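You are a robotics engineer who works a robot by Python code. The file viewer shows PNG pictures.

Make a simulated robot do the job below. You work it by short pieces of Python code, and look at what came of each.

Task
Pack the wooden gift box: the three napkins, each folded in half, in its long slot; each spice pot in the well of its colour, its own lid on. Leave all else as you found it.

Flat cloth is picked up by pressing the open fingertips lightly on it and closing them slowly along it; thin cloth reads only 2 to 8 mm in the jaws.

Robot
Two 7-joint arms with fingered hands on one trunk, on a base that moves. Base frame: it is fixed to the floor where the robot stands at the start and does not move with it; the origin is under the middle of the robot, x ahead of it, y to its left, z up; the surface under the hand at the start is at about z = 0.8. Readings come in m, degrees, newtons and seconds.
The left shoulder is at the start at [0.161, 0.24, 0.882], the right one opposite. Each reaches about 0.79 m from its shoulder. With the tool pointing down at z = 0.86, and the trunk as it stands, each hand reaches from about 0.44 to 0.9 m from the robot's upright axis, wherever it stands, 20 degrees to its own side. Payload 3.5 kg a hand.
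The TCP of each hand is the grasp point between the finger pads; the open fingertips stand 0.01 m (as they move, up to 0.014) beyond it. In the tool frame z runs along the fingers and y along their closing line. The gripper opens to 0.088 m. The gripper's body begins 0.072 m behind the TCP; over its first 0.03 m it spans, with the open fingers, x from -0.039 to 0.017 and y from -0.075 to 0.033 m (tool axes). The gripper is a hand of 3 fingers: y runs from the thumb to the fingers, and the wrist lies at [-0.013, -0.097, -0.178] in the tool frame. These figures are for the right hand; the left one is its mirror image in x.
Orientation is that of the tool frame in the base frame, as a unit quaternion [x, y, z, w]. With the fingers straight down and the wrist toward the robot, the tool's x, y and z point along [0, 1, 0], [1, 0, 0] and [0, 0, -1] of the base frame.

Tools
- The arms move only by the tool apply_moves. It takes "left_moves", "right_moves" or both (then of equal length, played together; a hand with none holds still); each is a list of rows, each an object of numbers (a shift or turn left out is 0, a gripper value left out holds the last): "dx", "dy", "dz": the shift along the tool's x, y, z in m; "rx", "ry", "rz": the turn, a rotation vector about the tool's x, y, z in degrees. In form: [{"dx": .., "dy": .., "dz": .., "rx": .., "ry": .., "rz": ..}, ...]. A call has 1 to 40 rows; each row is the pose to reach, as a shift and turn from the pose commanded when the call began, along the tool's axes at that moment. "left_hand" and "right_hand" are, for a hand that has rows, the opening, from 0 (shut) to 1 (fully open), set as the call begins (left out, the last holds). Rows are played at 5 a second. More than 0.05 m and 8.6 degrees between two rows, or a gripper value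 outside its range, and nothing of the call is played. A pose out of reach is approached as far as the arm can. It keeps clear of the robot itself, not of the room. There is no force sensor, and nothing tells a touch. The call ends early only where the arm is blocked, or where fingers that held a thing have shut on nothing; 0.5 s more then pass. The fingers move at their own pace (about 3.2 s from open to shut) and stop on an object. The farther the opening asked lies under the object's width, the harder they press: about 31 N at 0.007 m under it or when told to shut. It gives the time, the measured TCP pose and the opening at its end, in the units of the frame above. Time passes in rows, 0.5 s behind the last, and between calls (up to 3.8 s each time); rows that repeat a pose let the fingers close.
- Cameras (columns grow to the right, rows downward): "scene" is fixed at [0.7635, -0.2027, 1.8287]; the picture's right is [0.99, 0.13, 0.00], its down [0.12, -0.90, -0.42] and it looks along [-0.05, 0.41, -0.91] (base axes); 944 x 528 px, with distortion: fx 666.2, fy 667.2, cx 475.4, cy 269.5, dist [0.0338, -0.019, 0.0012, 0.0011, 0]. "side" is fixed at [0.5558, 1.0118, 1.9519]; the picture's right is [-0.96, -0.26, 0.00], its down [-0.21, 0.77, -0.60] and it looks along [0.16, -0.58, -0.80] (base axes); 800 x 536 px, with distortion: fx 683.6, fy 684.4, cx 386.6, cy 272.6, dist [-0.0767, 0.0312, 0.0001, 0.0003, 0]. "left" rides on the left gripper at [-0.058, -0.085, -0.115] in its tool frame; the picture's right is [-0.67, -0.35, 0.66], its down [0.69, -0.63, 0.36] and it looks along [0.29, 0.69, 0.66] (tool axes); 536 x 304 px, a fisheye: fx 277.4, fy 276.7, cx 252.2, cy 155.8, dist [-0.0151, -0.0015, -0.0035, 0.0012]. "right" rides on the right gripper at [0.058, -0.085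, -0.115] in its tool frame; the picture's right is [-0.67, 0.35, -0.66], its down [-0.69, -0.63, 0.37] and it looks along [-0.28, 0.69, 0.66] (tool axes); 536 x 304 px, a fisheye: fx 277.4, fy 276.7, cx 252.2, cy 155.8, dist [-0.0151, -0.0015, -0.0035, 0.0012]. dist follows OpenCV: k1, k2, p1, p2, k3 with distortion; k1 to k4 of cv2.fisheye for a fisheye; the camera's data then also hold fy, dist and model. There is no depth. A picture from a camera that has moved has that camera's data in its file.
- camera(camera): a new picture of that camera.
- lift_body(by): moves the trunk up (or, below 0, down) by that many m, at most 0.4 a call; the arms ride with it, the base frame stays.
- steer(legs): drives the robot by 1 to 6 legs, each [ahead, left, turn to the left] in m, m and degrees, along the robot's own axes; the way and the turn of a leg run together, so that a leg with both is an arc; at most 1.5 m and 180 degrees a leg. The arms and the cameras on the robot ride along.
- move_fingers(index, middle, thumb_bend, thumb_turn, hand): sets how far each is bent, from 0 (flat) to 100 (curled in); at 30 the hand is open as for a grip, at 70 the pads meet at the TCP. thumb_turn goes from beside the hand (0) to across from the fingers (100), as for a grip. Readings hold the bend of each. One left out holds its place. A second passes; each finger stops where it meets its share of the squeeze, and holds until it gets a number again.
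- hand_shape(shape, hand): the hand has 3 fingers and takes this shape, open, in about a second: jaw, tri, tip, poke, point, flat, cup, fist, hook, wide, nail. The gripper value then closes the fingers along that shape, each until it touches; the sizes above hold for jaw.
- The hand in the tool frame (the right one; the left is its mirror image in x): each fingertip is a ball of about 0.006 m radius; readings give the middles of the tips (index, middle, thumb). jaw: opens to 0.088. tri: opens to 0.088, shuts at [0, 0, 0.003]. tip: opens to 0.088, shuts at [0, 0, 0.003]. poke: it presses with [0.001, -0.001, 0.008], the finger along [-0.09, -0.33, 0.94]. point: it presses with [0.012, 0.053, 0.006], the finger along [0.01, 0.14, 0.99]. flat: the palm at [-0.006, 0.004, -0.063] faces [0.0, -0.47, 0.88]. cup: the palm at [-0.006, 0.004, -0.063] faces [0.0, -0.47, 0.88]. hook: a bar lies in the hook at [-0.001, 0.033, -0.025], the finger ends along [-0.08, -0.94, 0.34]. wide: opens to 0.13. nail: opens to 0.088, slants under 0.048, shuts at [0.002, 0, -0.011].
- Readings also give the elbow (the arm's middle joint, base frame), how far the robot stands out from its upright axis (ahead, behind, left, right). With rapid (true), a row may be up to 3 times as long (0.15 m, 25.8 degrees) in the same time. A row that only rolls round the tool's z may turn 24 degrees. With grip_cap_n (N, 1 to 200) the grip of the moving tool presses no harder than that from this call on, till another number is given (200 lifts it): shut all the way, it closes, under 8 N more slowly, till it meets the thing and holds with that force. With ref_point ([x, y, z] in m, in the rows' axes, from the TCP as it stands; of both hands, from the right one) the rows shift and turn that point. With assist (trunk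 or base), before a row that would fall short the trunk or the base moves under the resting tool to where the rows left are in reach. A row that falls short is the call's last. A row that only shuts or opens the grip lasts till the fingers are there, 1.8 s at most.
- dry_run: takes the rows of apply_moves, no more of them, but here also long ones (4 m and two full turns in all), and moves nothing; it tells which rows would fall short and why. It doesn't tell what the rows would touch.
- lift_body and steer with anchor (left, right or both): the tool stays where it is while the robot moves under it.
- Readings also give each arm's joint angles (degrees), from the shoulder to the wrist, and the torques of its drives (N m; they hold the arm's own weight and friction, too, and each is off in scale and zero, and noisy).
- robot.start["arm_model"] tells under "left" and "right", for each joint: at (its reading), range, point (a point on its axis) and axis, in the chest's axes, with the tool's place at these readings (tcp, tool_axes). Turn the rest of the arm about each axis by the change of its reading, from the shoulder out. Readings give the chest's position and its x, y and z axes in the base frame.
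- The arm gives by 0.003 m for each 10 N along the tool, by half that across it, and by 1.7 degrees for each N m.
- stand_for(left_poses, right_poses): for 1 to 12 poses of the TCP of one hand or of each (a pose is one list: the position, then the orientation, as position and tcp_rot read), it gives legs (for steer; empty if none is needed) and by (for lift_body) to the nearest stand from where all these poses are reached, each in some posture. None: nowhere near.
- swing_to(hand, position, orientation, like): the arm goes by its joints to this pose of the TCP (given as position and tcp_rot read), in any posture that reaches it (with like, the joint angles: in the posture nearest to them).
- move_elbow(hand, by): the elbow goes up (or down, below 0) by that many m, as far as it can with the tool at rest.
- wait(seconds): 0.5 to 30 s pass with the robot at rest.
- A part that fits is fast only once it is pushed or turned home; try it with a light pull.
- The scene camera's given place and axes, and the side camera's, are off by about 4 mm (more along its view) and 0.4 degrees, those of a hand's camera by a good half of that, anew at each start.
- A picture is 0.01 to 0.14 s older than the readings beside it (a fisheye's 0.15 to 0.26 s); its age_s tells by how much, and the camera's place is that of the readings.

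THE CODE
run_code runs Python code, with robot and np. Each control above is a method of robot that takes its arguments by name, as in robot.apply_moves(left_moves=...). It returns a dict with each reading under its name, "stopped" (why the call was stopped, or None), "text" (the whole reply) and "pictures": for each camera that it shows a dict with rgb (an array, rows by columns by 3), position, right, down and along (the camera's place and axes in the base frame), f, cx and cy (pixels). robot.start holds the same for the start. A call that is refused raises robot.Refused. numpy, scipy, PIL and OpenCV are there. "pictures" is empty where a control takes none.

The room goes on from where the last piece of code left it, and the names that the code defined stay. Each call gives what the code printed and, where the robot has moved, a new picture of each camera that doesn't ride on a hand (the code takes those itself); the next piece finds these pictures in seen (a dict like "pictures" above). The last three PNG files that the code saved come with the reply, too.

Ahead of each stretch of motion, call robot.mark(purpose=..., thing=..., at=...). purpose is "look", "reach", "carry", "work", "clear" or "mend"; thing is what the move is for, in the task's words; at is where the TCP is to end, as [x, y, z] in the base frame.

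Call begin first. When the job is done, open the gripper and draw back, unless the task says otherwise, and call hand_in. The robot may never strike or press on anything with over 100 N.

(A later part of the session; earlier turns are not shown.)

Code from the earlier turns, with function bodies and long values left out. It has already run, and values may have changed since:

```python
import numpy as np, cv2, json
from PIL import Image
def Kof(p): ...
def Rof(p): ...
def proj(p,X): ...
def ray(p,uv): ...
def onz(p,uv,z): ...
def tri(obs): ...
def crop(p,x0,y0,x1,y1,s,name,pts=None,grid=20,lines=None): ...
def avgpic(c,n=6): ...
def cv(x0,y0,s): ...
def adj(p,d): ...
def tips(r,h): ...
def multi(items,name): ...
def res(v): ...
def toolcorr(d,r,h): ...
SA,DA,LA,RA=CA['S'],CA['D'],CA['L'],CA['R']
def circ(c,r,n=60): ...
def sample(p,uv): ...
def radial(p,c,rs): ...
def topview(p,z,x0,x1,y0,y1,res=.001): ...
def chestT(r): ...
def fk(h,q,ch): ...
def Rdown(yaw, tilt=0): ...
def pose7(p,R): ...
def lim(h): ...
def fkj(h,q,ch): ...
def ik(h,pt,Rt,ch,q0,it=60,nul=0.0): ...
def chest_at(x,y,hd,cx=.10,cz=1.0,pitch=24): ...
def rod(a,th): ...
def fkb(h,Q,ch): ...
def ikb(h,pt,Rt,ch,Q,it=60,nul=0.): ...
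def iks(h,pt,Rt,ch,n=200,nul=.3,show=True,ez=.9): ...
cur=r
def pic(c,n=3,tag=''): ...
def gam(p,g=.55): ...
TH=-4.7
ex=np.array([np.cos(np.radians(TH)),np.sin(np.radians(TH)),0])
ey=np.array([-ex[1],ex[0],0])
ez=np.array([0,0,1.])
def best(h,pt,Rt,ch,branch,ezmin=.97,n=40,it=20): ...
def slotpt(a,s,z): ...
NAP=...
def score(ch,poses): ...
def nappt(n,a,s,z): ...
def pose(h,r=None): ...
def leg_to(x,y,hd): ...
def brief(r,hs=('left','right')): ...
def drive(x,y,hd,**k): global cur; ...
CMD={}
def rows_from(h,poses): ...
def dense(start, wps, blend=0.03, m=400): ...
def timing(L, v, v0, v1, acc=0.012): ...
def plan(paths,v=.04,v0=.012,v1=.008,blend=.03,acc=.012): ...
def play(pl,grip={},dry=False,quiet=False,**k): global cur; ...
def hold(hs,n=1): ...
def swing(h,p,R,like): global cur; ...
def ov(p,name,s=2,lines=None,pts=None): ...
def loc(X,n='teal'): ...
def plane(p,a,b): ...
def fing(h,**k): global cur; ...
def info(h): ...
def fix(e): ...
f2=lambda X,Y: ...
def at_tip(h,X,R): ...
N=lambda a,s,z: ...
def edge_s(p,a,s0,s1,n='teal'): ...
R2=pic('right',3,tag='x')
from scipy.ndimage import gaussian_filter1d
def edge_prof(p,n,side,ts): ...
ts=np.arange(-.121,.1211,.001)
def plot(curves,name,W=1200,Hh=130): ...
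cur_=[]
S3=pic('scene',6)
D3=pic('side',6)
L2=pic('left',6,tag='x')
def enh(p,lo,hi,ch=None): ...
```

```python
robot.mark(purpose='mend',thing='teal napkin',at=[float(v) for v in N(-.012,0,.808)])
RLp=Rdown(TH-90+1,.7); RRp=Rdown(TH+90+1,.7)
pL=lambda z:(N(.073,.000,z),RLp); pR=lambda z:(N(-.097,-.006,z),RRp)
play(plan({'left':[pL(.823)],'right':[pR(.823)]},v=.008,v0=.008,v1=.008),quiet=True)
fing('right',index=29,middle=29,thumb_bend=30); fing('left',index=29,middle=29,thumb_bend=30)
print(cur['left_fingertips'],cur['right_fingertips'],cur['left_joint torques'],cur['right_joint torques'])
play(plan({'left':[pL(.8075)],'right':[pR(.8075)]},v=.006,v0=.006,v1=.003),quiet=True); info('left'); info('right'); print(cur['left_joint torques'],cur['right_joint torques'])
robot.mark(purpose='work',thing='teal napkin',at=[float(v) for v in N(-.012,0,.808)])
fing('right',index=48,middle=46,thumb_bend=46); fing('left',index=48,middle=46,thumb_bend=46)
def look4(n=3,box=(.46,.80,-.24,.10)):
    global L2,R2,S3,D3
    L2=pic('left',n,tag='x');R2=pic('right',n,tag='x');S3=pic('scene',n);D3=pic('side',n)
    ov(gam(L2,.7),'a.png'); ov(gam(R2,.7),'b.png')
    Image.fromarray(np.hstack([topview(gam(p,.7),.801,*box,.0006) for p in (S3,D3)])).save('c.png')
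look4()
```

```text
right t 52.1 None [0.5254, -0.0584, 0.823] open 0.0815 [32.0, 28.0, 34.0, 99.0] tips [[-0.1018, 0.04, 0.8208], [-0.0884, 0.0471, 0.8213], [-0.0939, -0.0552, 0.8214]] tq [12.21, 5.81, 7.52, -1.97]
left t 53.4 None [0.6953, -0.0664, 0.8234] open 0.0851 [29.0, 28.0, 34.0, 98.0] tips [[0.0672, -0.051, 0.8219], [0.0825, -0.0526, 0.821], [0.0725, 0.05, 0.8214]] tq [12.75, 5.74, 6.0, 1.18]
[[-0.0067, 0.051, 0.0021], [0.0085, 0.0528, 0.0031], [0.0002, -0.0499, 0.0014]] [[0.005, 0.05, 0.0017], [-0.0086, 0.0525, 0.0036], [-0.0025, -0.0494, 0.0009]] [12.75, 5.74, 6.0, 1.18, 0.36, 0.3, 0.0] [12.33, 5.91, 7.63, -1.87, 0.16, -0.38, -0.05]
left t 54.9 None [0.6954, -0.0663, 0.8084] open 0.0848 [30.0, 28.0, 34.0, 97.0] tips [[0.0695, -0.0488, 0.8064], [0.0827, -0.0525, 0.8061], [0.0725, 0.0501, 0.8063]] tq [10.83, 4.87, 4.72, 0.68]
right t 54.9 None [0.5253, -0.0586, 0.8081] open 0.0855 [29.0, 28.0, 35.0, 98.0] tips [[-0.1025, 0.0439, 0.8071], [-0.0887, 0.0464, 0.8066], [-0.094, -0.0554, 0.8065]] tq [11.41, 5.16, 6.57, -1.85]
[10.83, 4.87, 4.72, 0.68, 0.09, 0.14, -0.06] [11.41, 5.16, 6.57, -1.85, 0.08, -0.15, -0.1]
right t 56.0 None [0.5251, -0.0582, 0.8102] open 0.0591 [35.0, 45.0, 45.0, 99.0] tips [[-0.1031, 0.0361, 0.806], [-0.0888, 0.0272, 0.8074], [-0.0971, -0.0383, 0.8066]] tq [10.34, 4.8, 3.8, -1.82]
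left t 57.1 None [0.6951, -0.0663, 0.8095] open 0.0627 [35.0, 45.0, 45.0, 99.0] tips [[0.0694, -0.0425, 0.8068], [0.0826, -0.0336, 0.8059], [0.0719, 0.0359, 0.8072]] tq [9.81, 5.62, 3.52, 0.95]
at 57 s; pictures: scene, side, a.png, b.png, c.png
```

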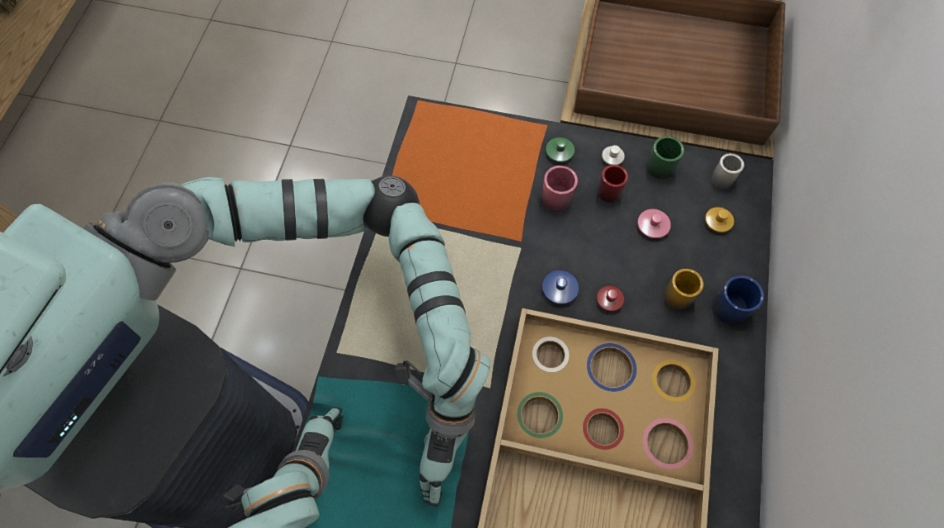

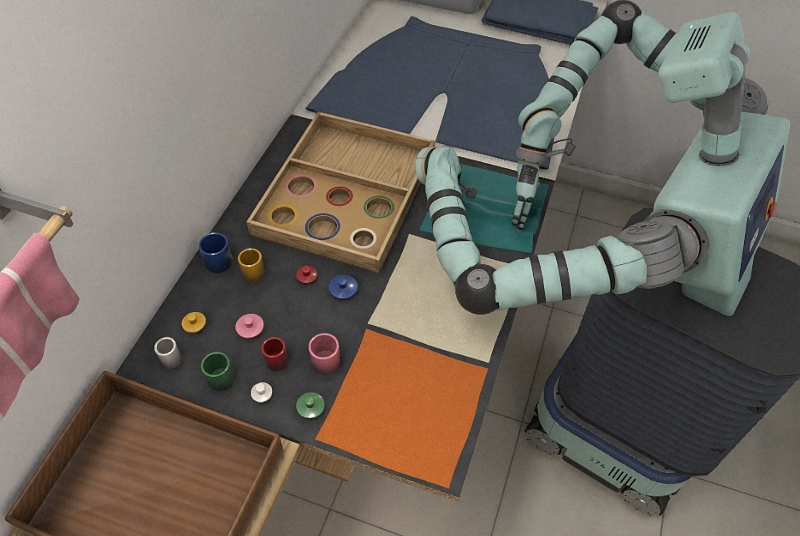

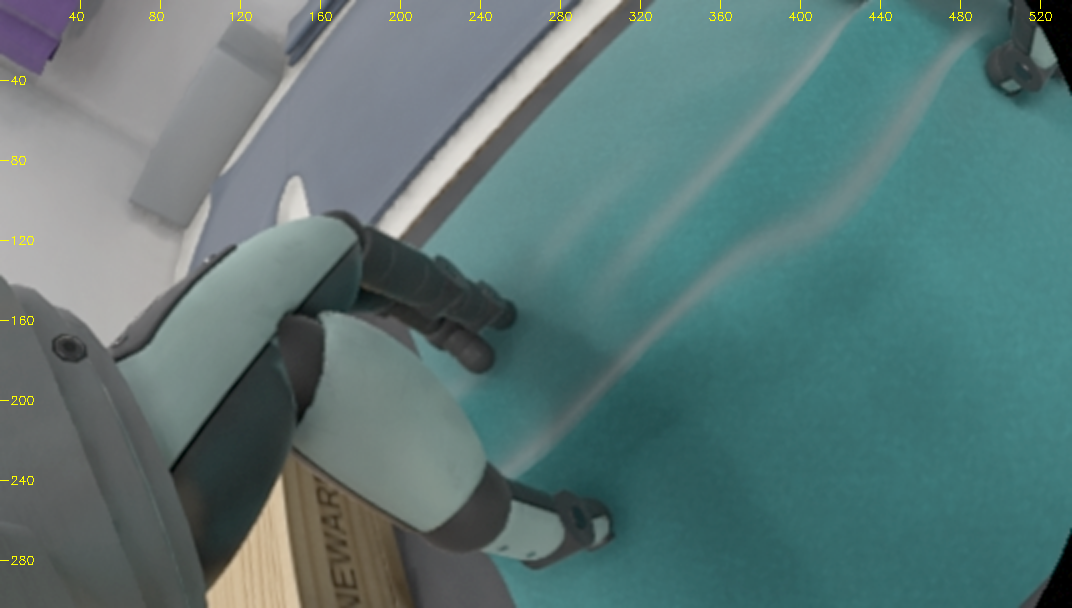

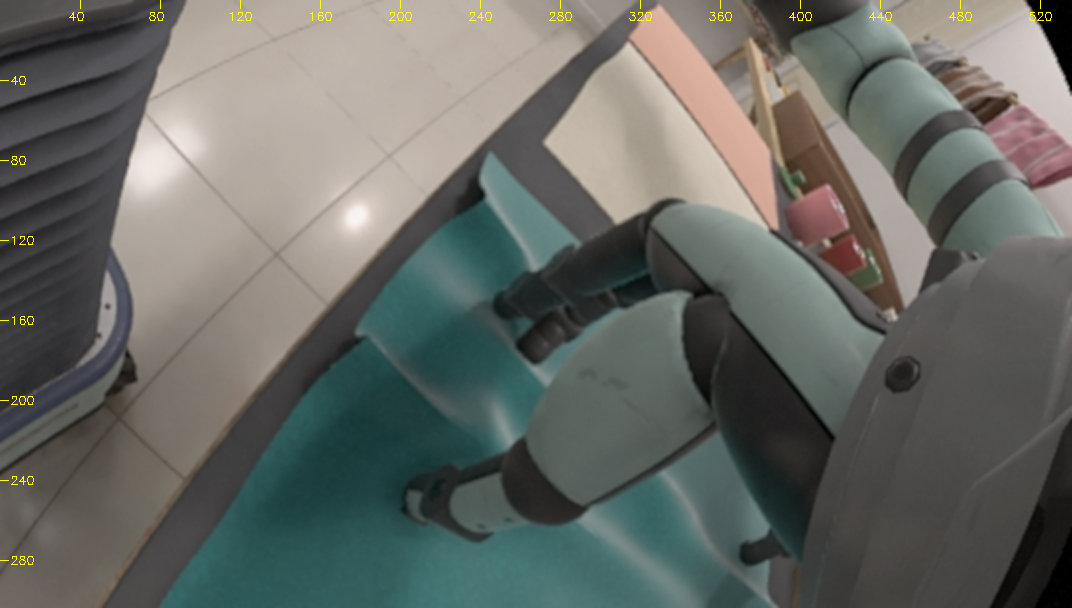

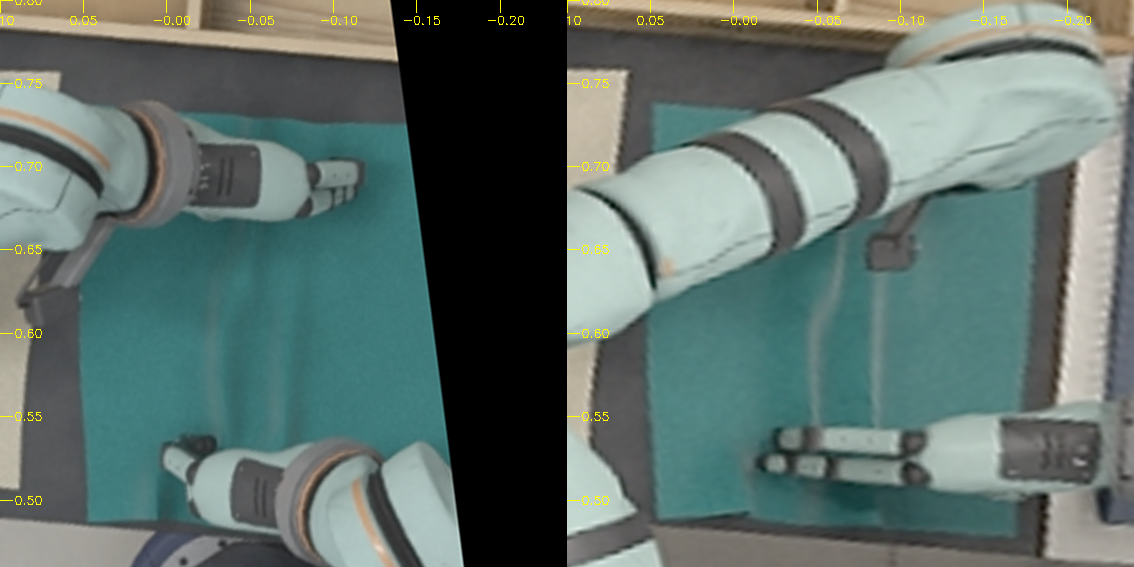

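```python
robot.mark(purpose='mend',thing='teal napkin',at=[float(v) for v in N(-.012,-.014,.84)])
play(plan({'left':[pL(.822),(N(.073,-.012,.842),RLp)],'right':[pR(.822),(N(-.09,-.016,.842),RRp)]},v=.012,v0=.008,v1=.008,blend=.008),quiet=True)
info('left');info('right')
look4(5)
Image.fromarray(np.hstack([topview(enh(p,lo,hi),.808,.46,.76,-.20,.08,.0006) for p,lo,hi in ((S3,10,120),(D3,20,140),(L2,10,150))])).save('c.png')
```

```text
left t 58.3 None [0.6942, -0.0789, 0.8415] open 0.0601 [35.0, 46.0, 46.0, 99.0] tips [[0.0678, -0.0552, 0.8364], [0.083, -0.0442, 0.8391], [0.0725, 0.02, 0.839]] tq [12.52, 5.63, 6.34, 1.4]
right t 58.3 None [0.5312, -0.0693, 0.8418] open 0.0597 [35.0, 46.0, 43.0, 99.0] tips [[-0.095, 0.0255, 0.8377], [-0.0813, 0.016, 0.8394], [-0.0902, -0.05, 0.8382]] tq [12.75, 5.45, 7.57, -2.03]
at 58 s; pictures: scene, side, a.png, b.png, c.png
```

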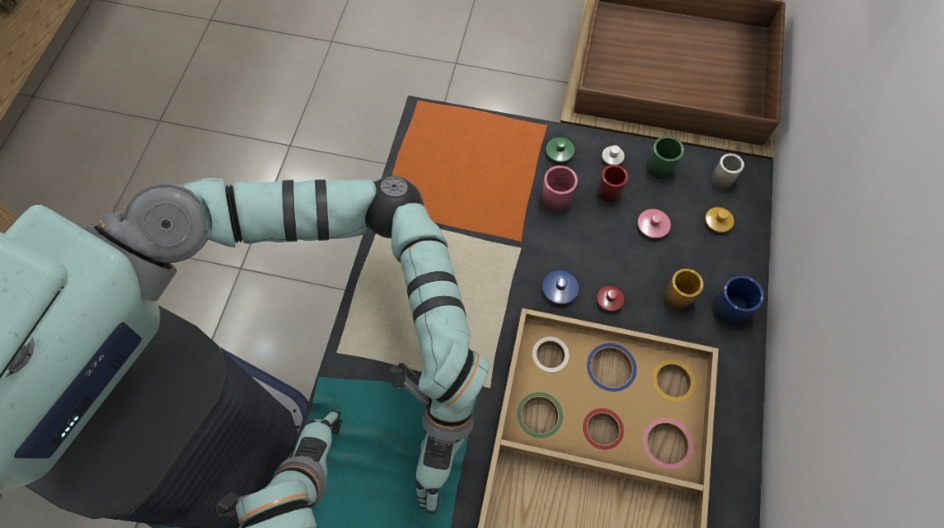

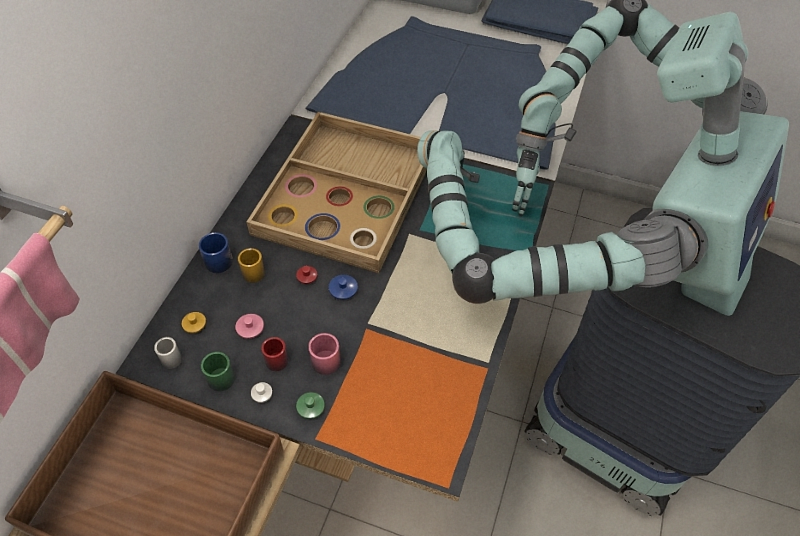

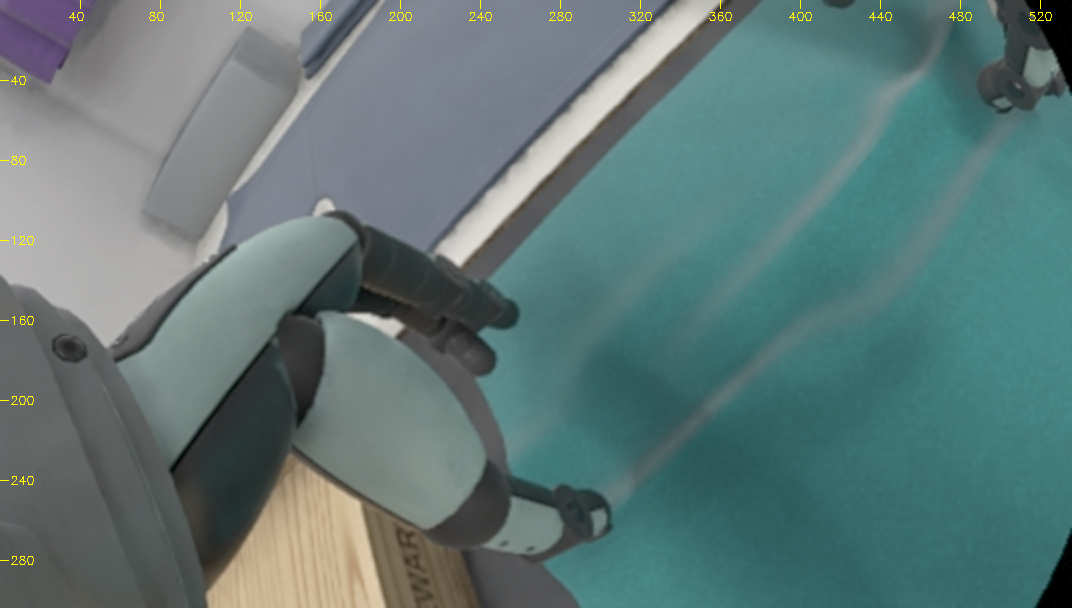

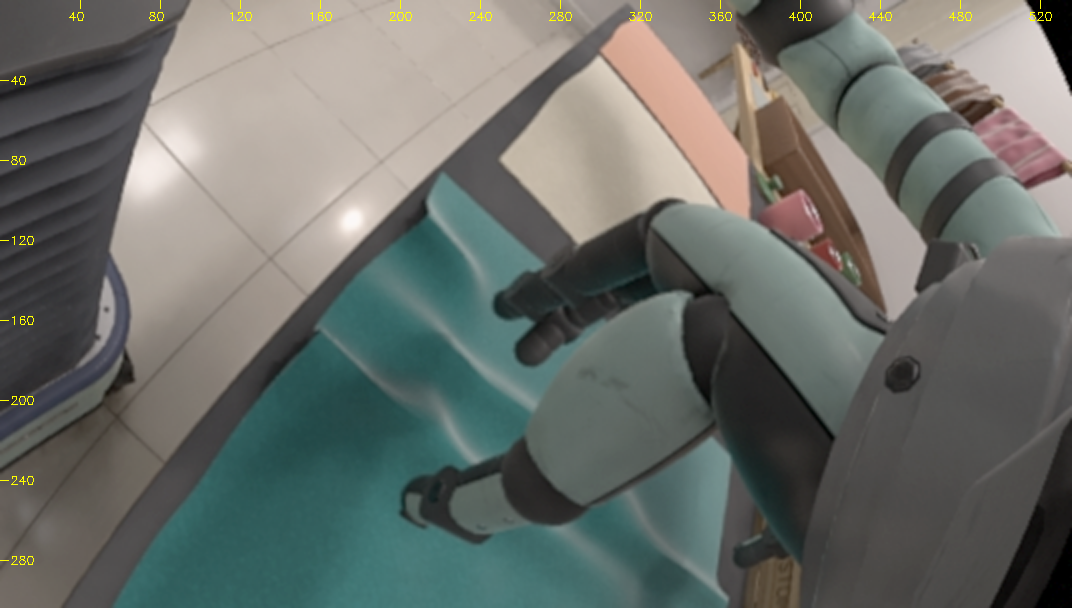

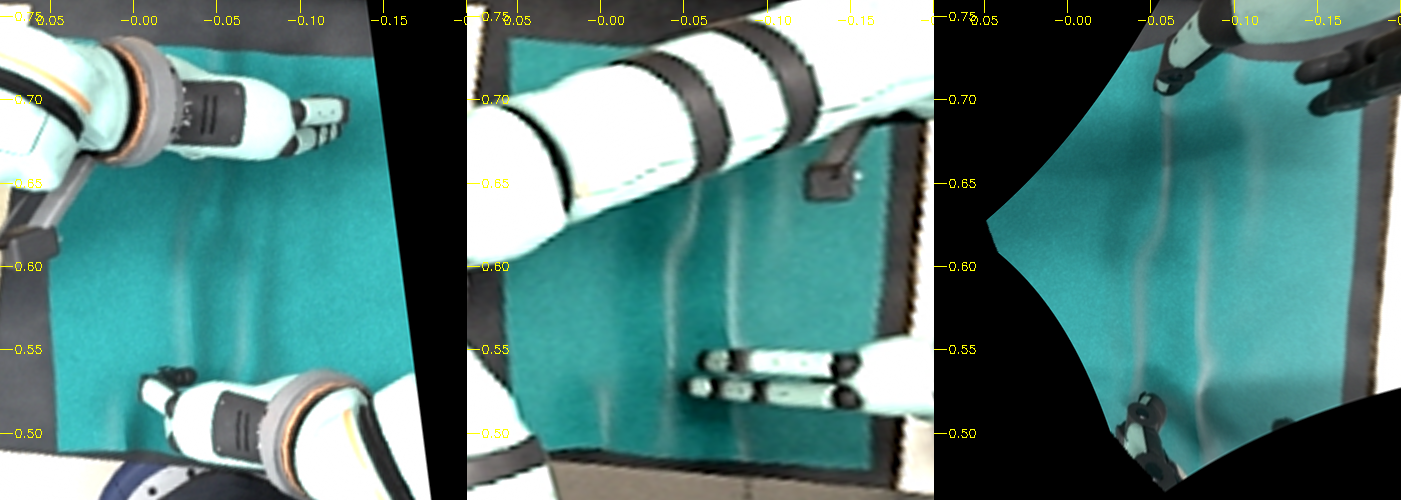

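```python
R2=pic('right',10,tag='x'); L2=pic('left',10,tag='x')
crop(gam(R2,.55),110,70,290,250,7,'a.png')
crop(enh(L2,10,150),230,0,536,304,4,'b.png')
def frontview(p,a,n='teal',s0=-.14,s1=.14,z0=.79,z1=.84,res=.0002):
    ss=np.arange(s1,s0,-res); zs=np.arange(z1,z0,-res)
    X=NAP[n]*[1,1,0]+a*ex+ss[None,:,None]*ey+zs[:,None,None]*ez
    return sample(p,proj(p,X.reshape(-1,3)).reshape(len(zs),len(ss),2)).clip(0,255).astype(np.uint8)
Image.fromarray(topview(gam(R2,.55),.801,.46,.60,-.20,.08,.0002)).save('c.png')
```

```text
at 58 s; pictures: a.png, b.png, c.png
```

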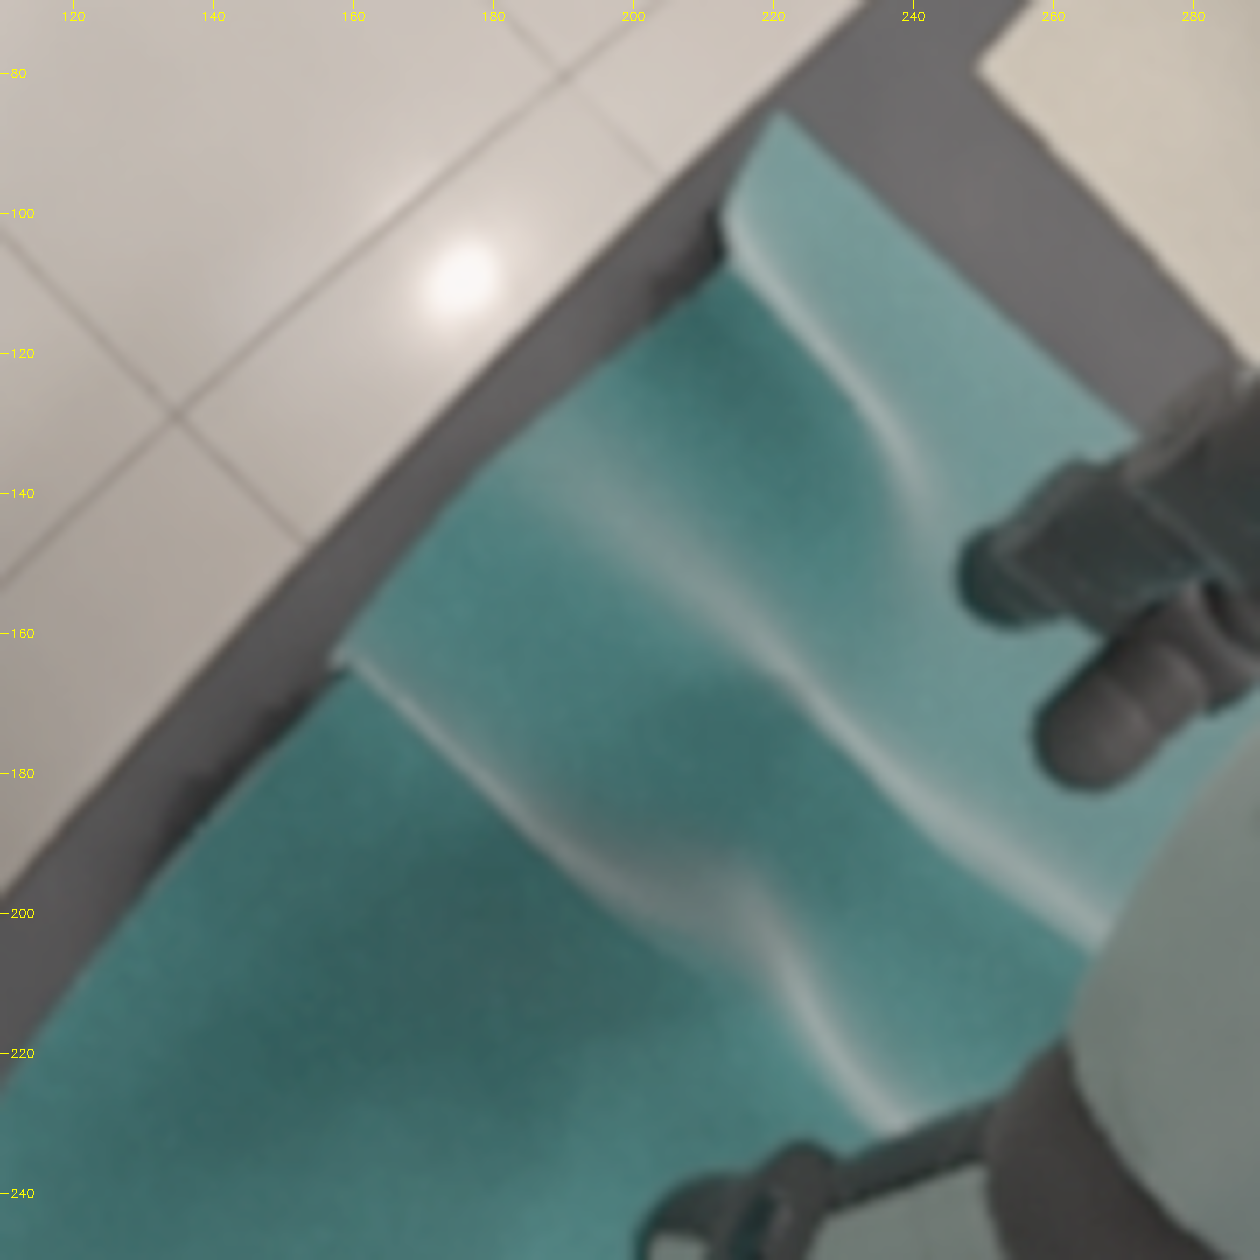

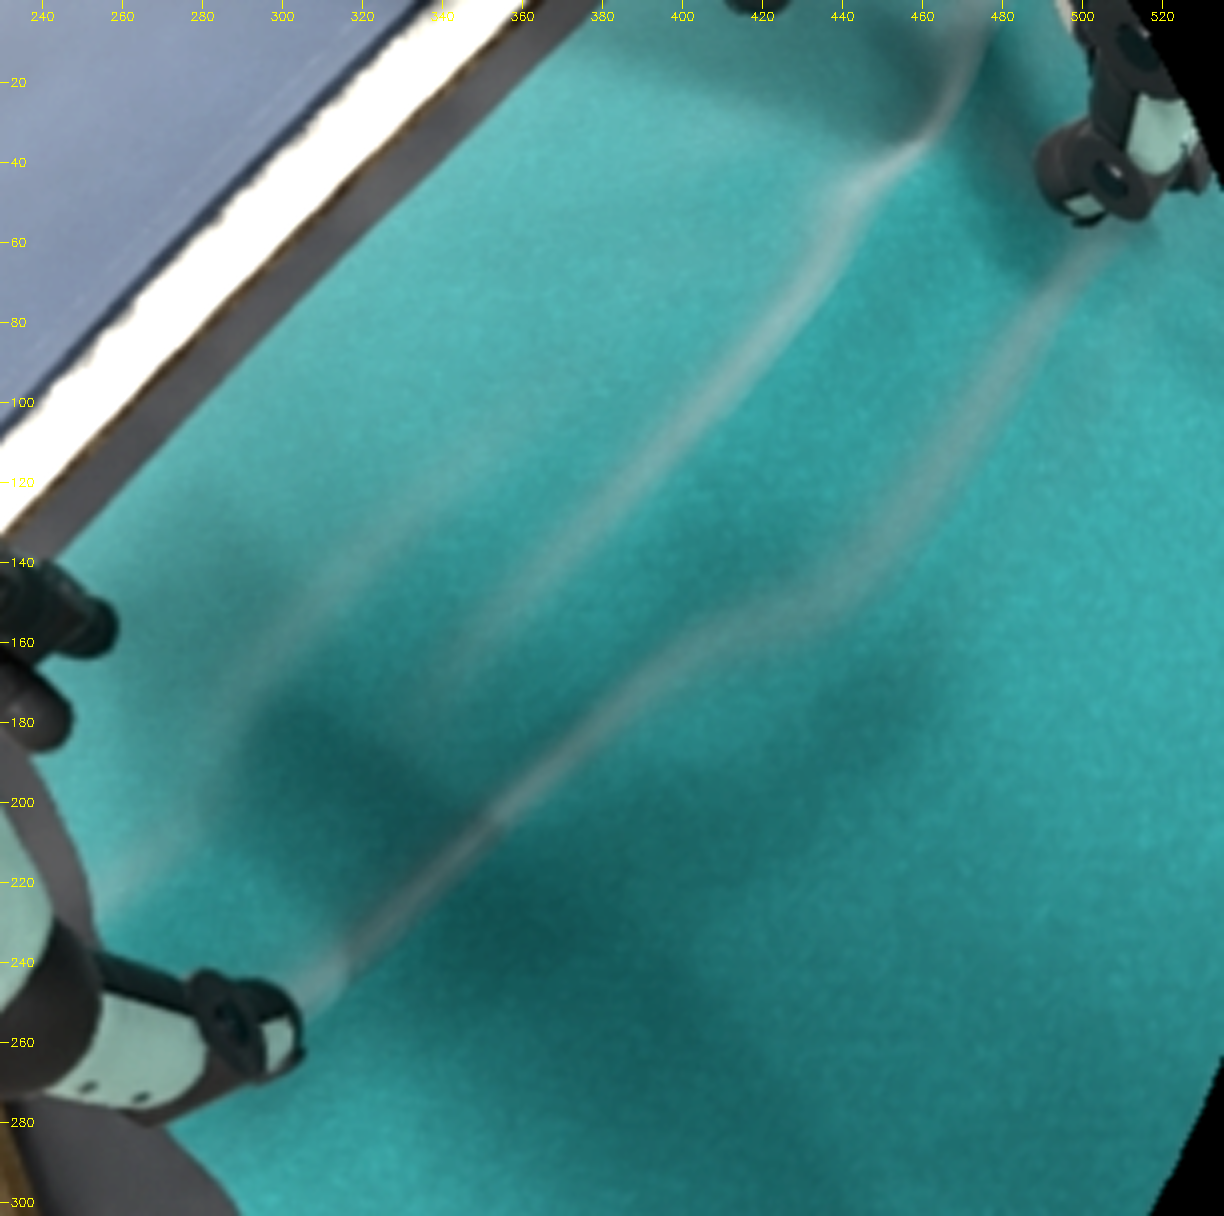

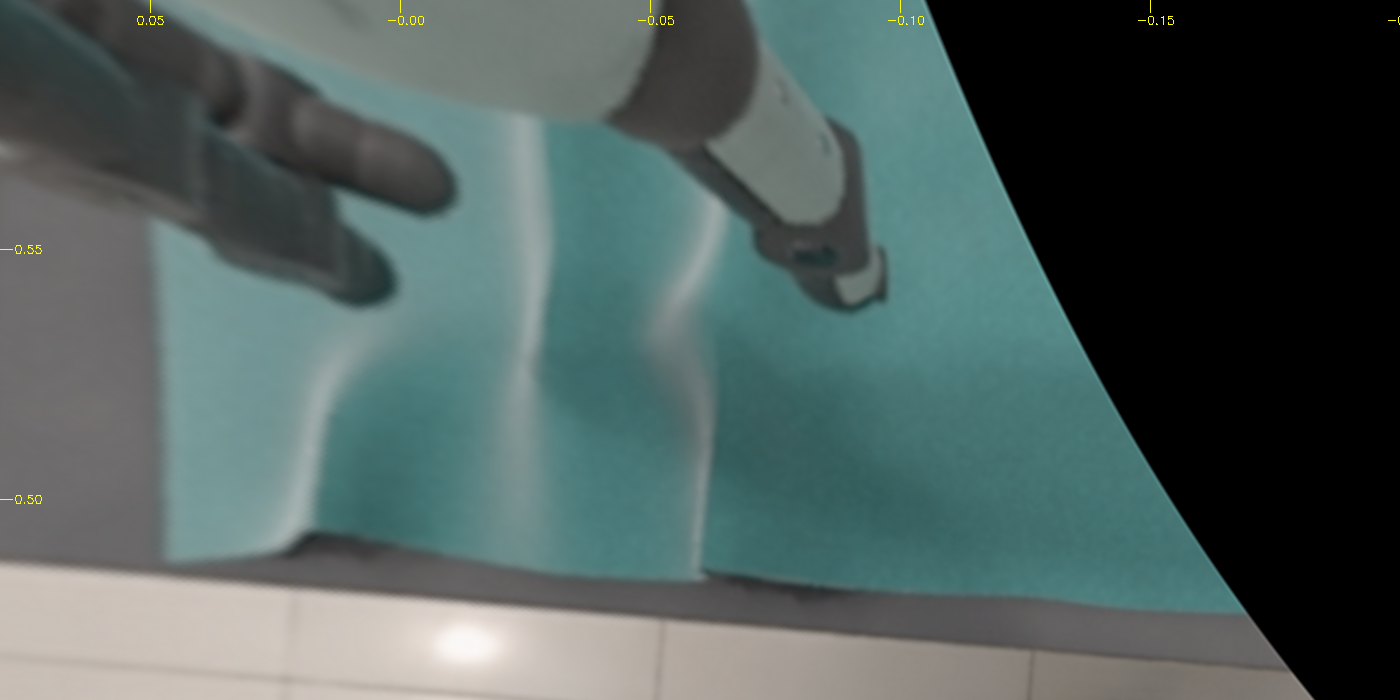

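```python
fing('right',index=59,middle=59,thumb_bend=59); fing('left',index=56,middle=56,thumb_bend=56)
print(cur['left_fingertips'],cur['right_fingertips'])
CMD.clear()
RLp=Rdown(TH-90+1,1.2); RRp=Rdown(TH+90+1,1.2)
pL=lambda z:(N(.073,.003,z),RLp); pR=lambda z:(N(-.088,-.005,z),RRp)
play(plan({'left':[pL(.832),pL(.8087)],'right':[pR(.832),pR(.8087)]},v=.01,v0=.008,v1=.003,blend=.006),quiet=True); info('left'); info('right')
look4(5)
crop(gam(R2,.6),110,70,380,304,4,'b.png'); crop(gam(L2,.6),200,0,536,304,4,'a.png')
```

```text
right t 59.2 None [0.5313, -0.0691, 0.8415] open 0.0353 [43.0, 59.0, 57.0, 100.0] tips [[-0.0968, 0.015, 0.8354], [-0.081, 0.0018, 0.8388], [-0.0916, -0.0355, 0.8388]] tq [12.23, 5.57, 7.66, -1.96]
left t 60.5 None [0.6942, -0.0788, 0.8411] open 0.0297 [55.0, 56.0, 55.0, 100.0] tips [[0.0687, -0.0348, 0.8382], [0.0826, -0.034, 0.8391], [0.0727, 0.0095, 0.8391]] tq [13.05, 5.44, 6.05, 1.06]
[[-0.0047, 0.0223, 0.0032], [0.0092, 0.0218, 0.0023], [0.0, -0.0219, 0.0017]] [[0.0063, 0.031, 0.0066], [-0.0093, 0.0177, 0.0029], [0.0017, -0.0195, 0.0024]]
left t 61.7 None [0.695, -0.0629, 0.8103] open 0.0287 [56.0, 56.0, 56.0, 100.0] tips [[0.0676, -0.0169, 0.8075], [0.0821, -0.0181, 0.8085], [0.0721, 0.0254, 0.8082]] tq [11.65, 5.44, 5.19, 1.06]
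right t 61.7 None [0.5343, -0.0579, 0.8115] open 0.0347 [43.0, 59.0, 58.0, 100.0] tips [[-0.0938, 0.0256, 0.8048], [-0.0791, 0.0133, 0.8091], [-0.0893, -0.0241, 0.8086]] tq [10.41, 4.75, 5.63, -1.28]
at 62 s; pictures: scene, side, c.png, b.png, a.png
```

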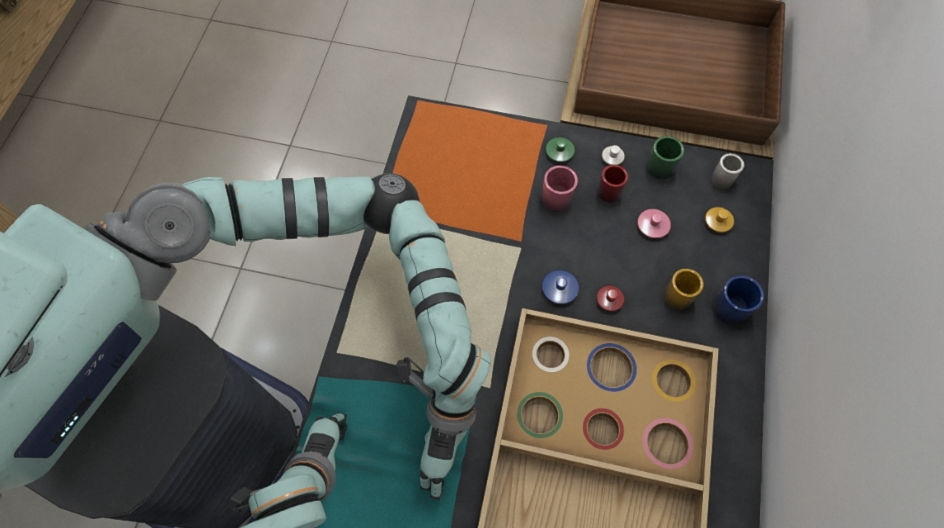

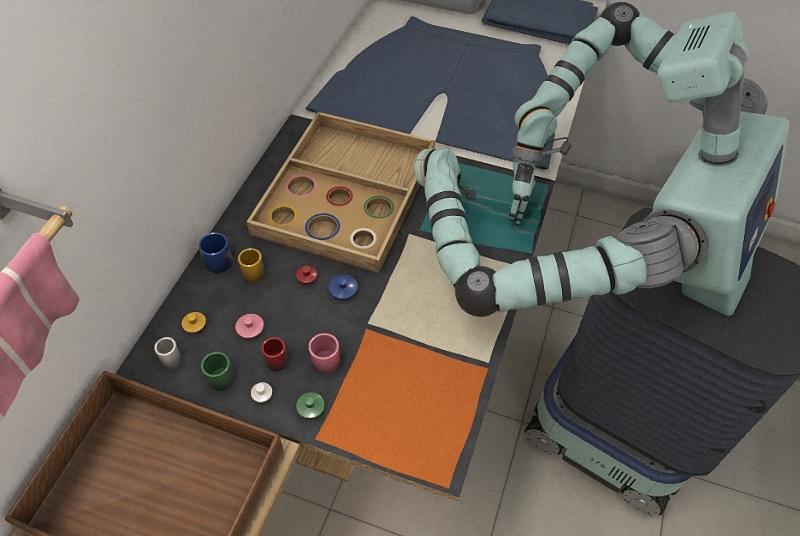

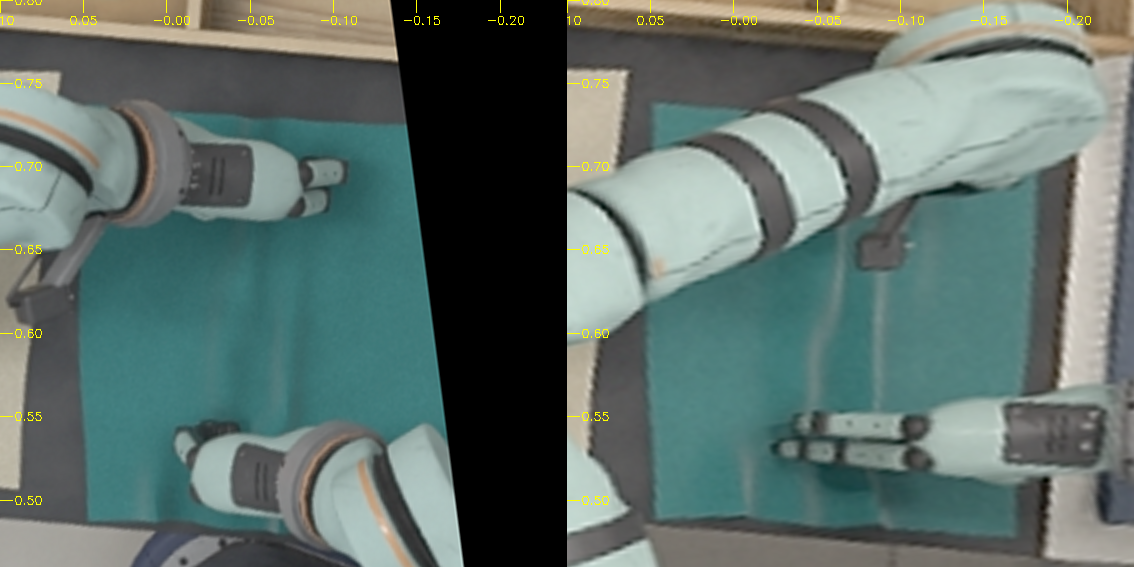

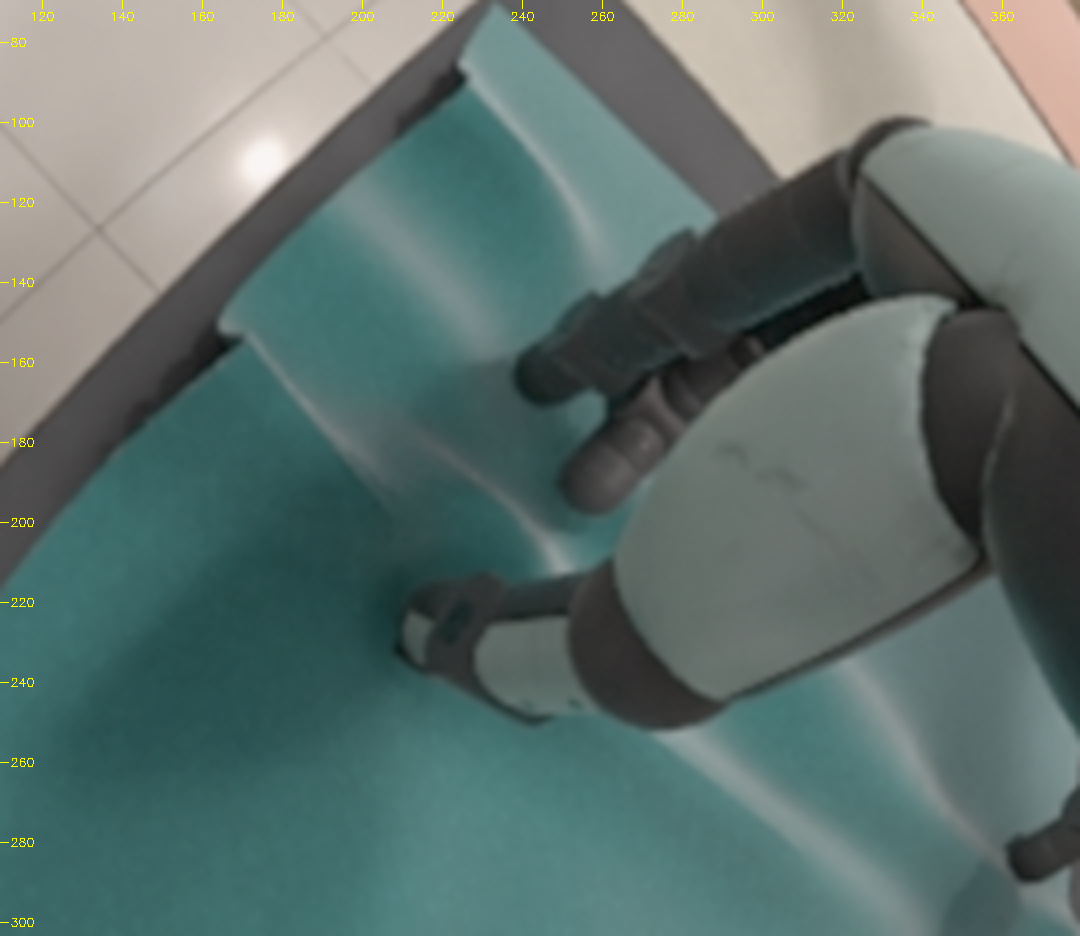

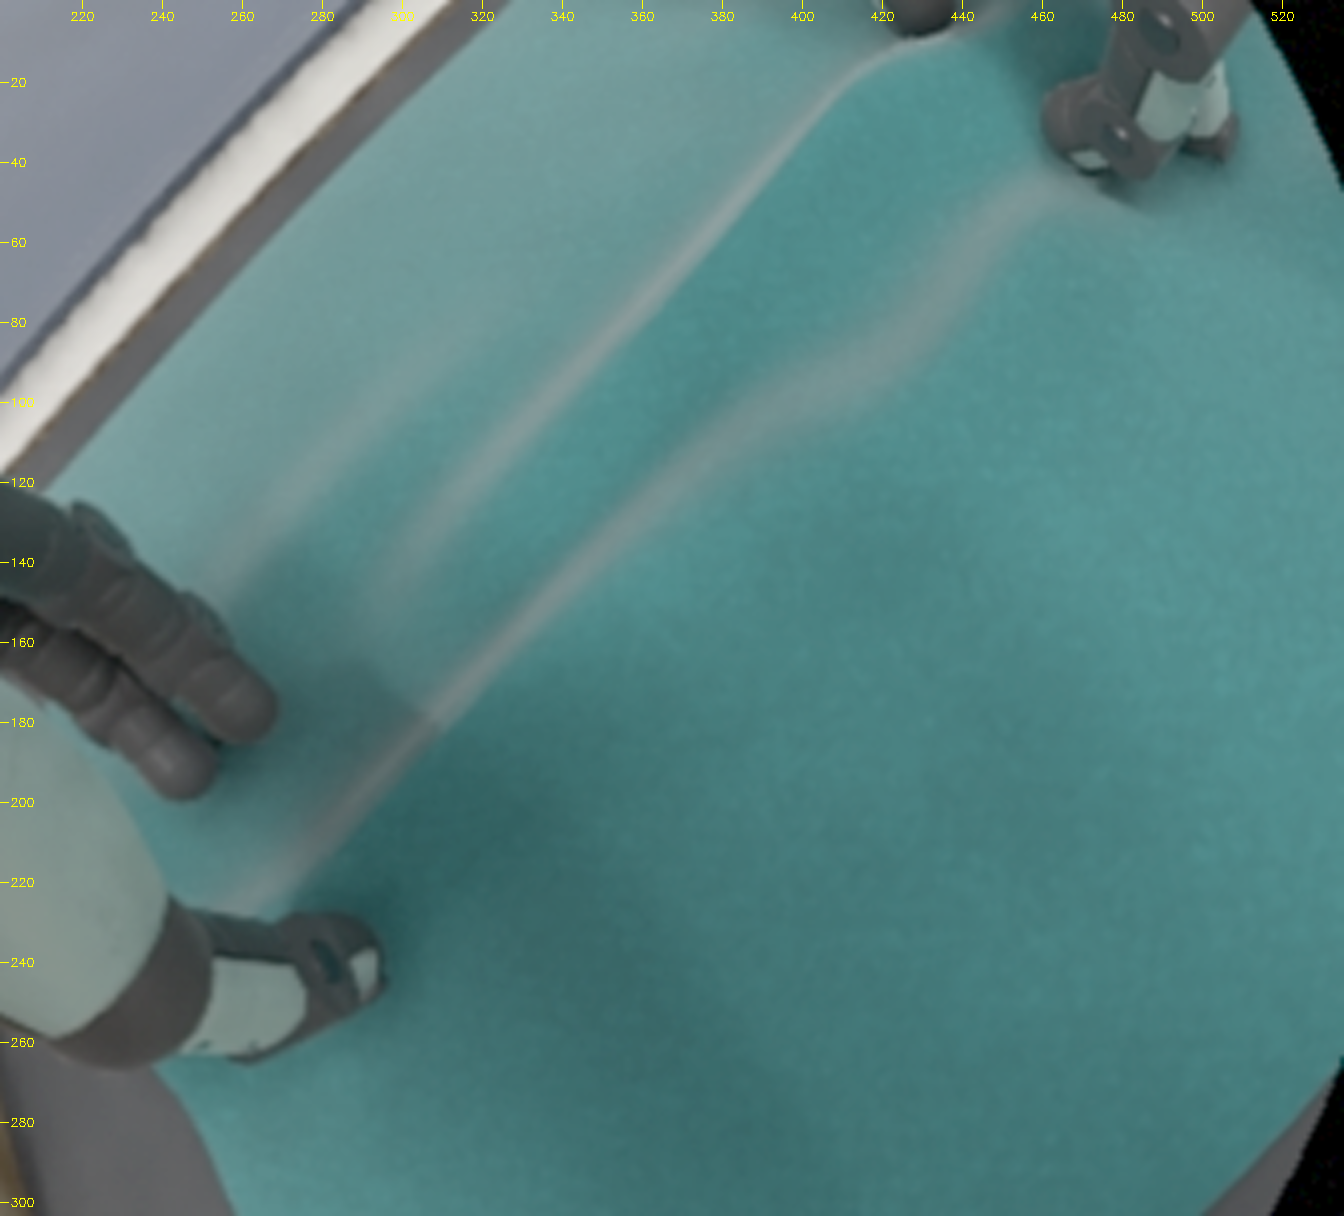

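```python
robot.mark(purpose='work',thing='teal napkin',at=[float(v) for v in N(.073,.003,.809)])
fing('left',index=67,middle=65,thumb_bend=66)
fing('left',index=75,middle=72,thumb_bend=71); print(cur['left_fingertips'])
robot.mark(purpose='mend',thing='teal napkin',at=[float(v) for v in N(-.088,-.005,.809)])
play({'right':[pR(.814),pR(.8155),pR(.8155),pR(.8155)]},grip={'right':.3},quiet=True); info('right'); print(cur['right_fingertips'])
look4(5)
crop(gam(R2,.6),110,70,380,304,4,'b.png'); crop(gam(L2,.6),200,0,536,304,4,'a.png')
```

```text
left t 62.6 None [0.6952, -0.0619, 0.8109] open 0.0106 [66.0, 65.0, 64.0, 100.0] tips [[0.067, -0.0043, 0.8068], [0.0821, -0.0077, 0.8083], [0.0722, 0.0205, 0.8078]] tq [11.28, 3.89, 4.42, 1.1]
left t 63.5 None [0.6952, -0.0625, 0.8107] open 0.0 [74.0, 72.0, 70.0, 100.0] tips [[0.0685, 0.0061, 0.8124], [0.0822, 0.0011, 0.8112], [0.0725, 0.0131, 0.8072]] tq [10.96, 4.89, 4.71, 1.29]
[[-0.0041, -0.0022, -0.0018], [0.0095, 0.003, -0.0004], [0.0, -0.0092, 0.0033]]
right t 64.8 None [0.5344, -0.0581, 0.8161] open 0.0248 [58.0, 64.0, 64.0, 100.0] tips [[-0.0933, 0.0145, 0.8136], [-0.079, 0.009, 0.8147], [-0.0886, -0.0125, 0.8165]] tq [12.3, 5.62, 7.69, -1.84]
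[[0.005, 0.0194, 0.0029], [-0.0092, 0.0136, 0.0017], [0.0008, -0.0077, -0.0006]]
at 65 s; pictures: scene, side, c.png, b.png, a.png
```

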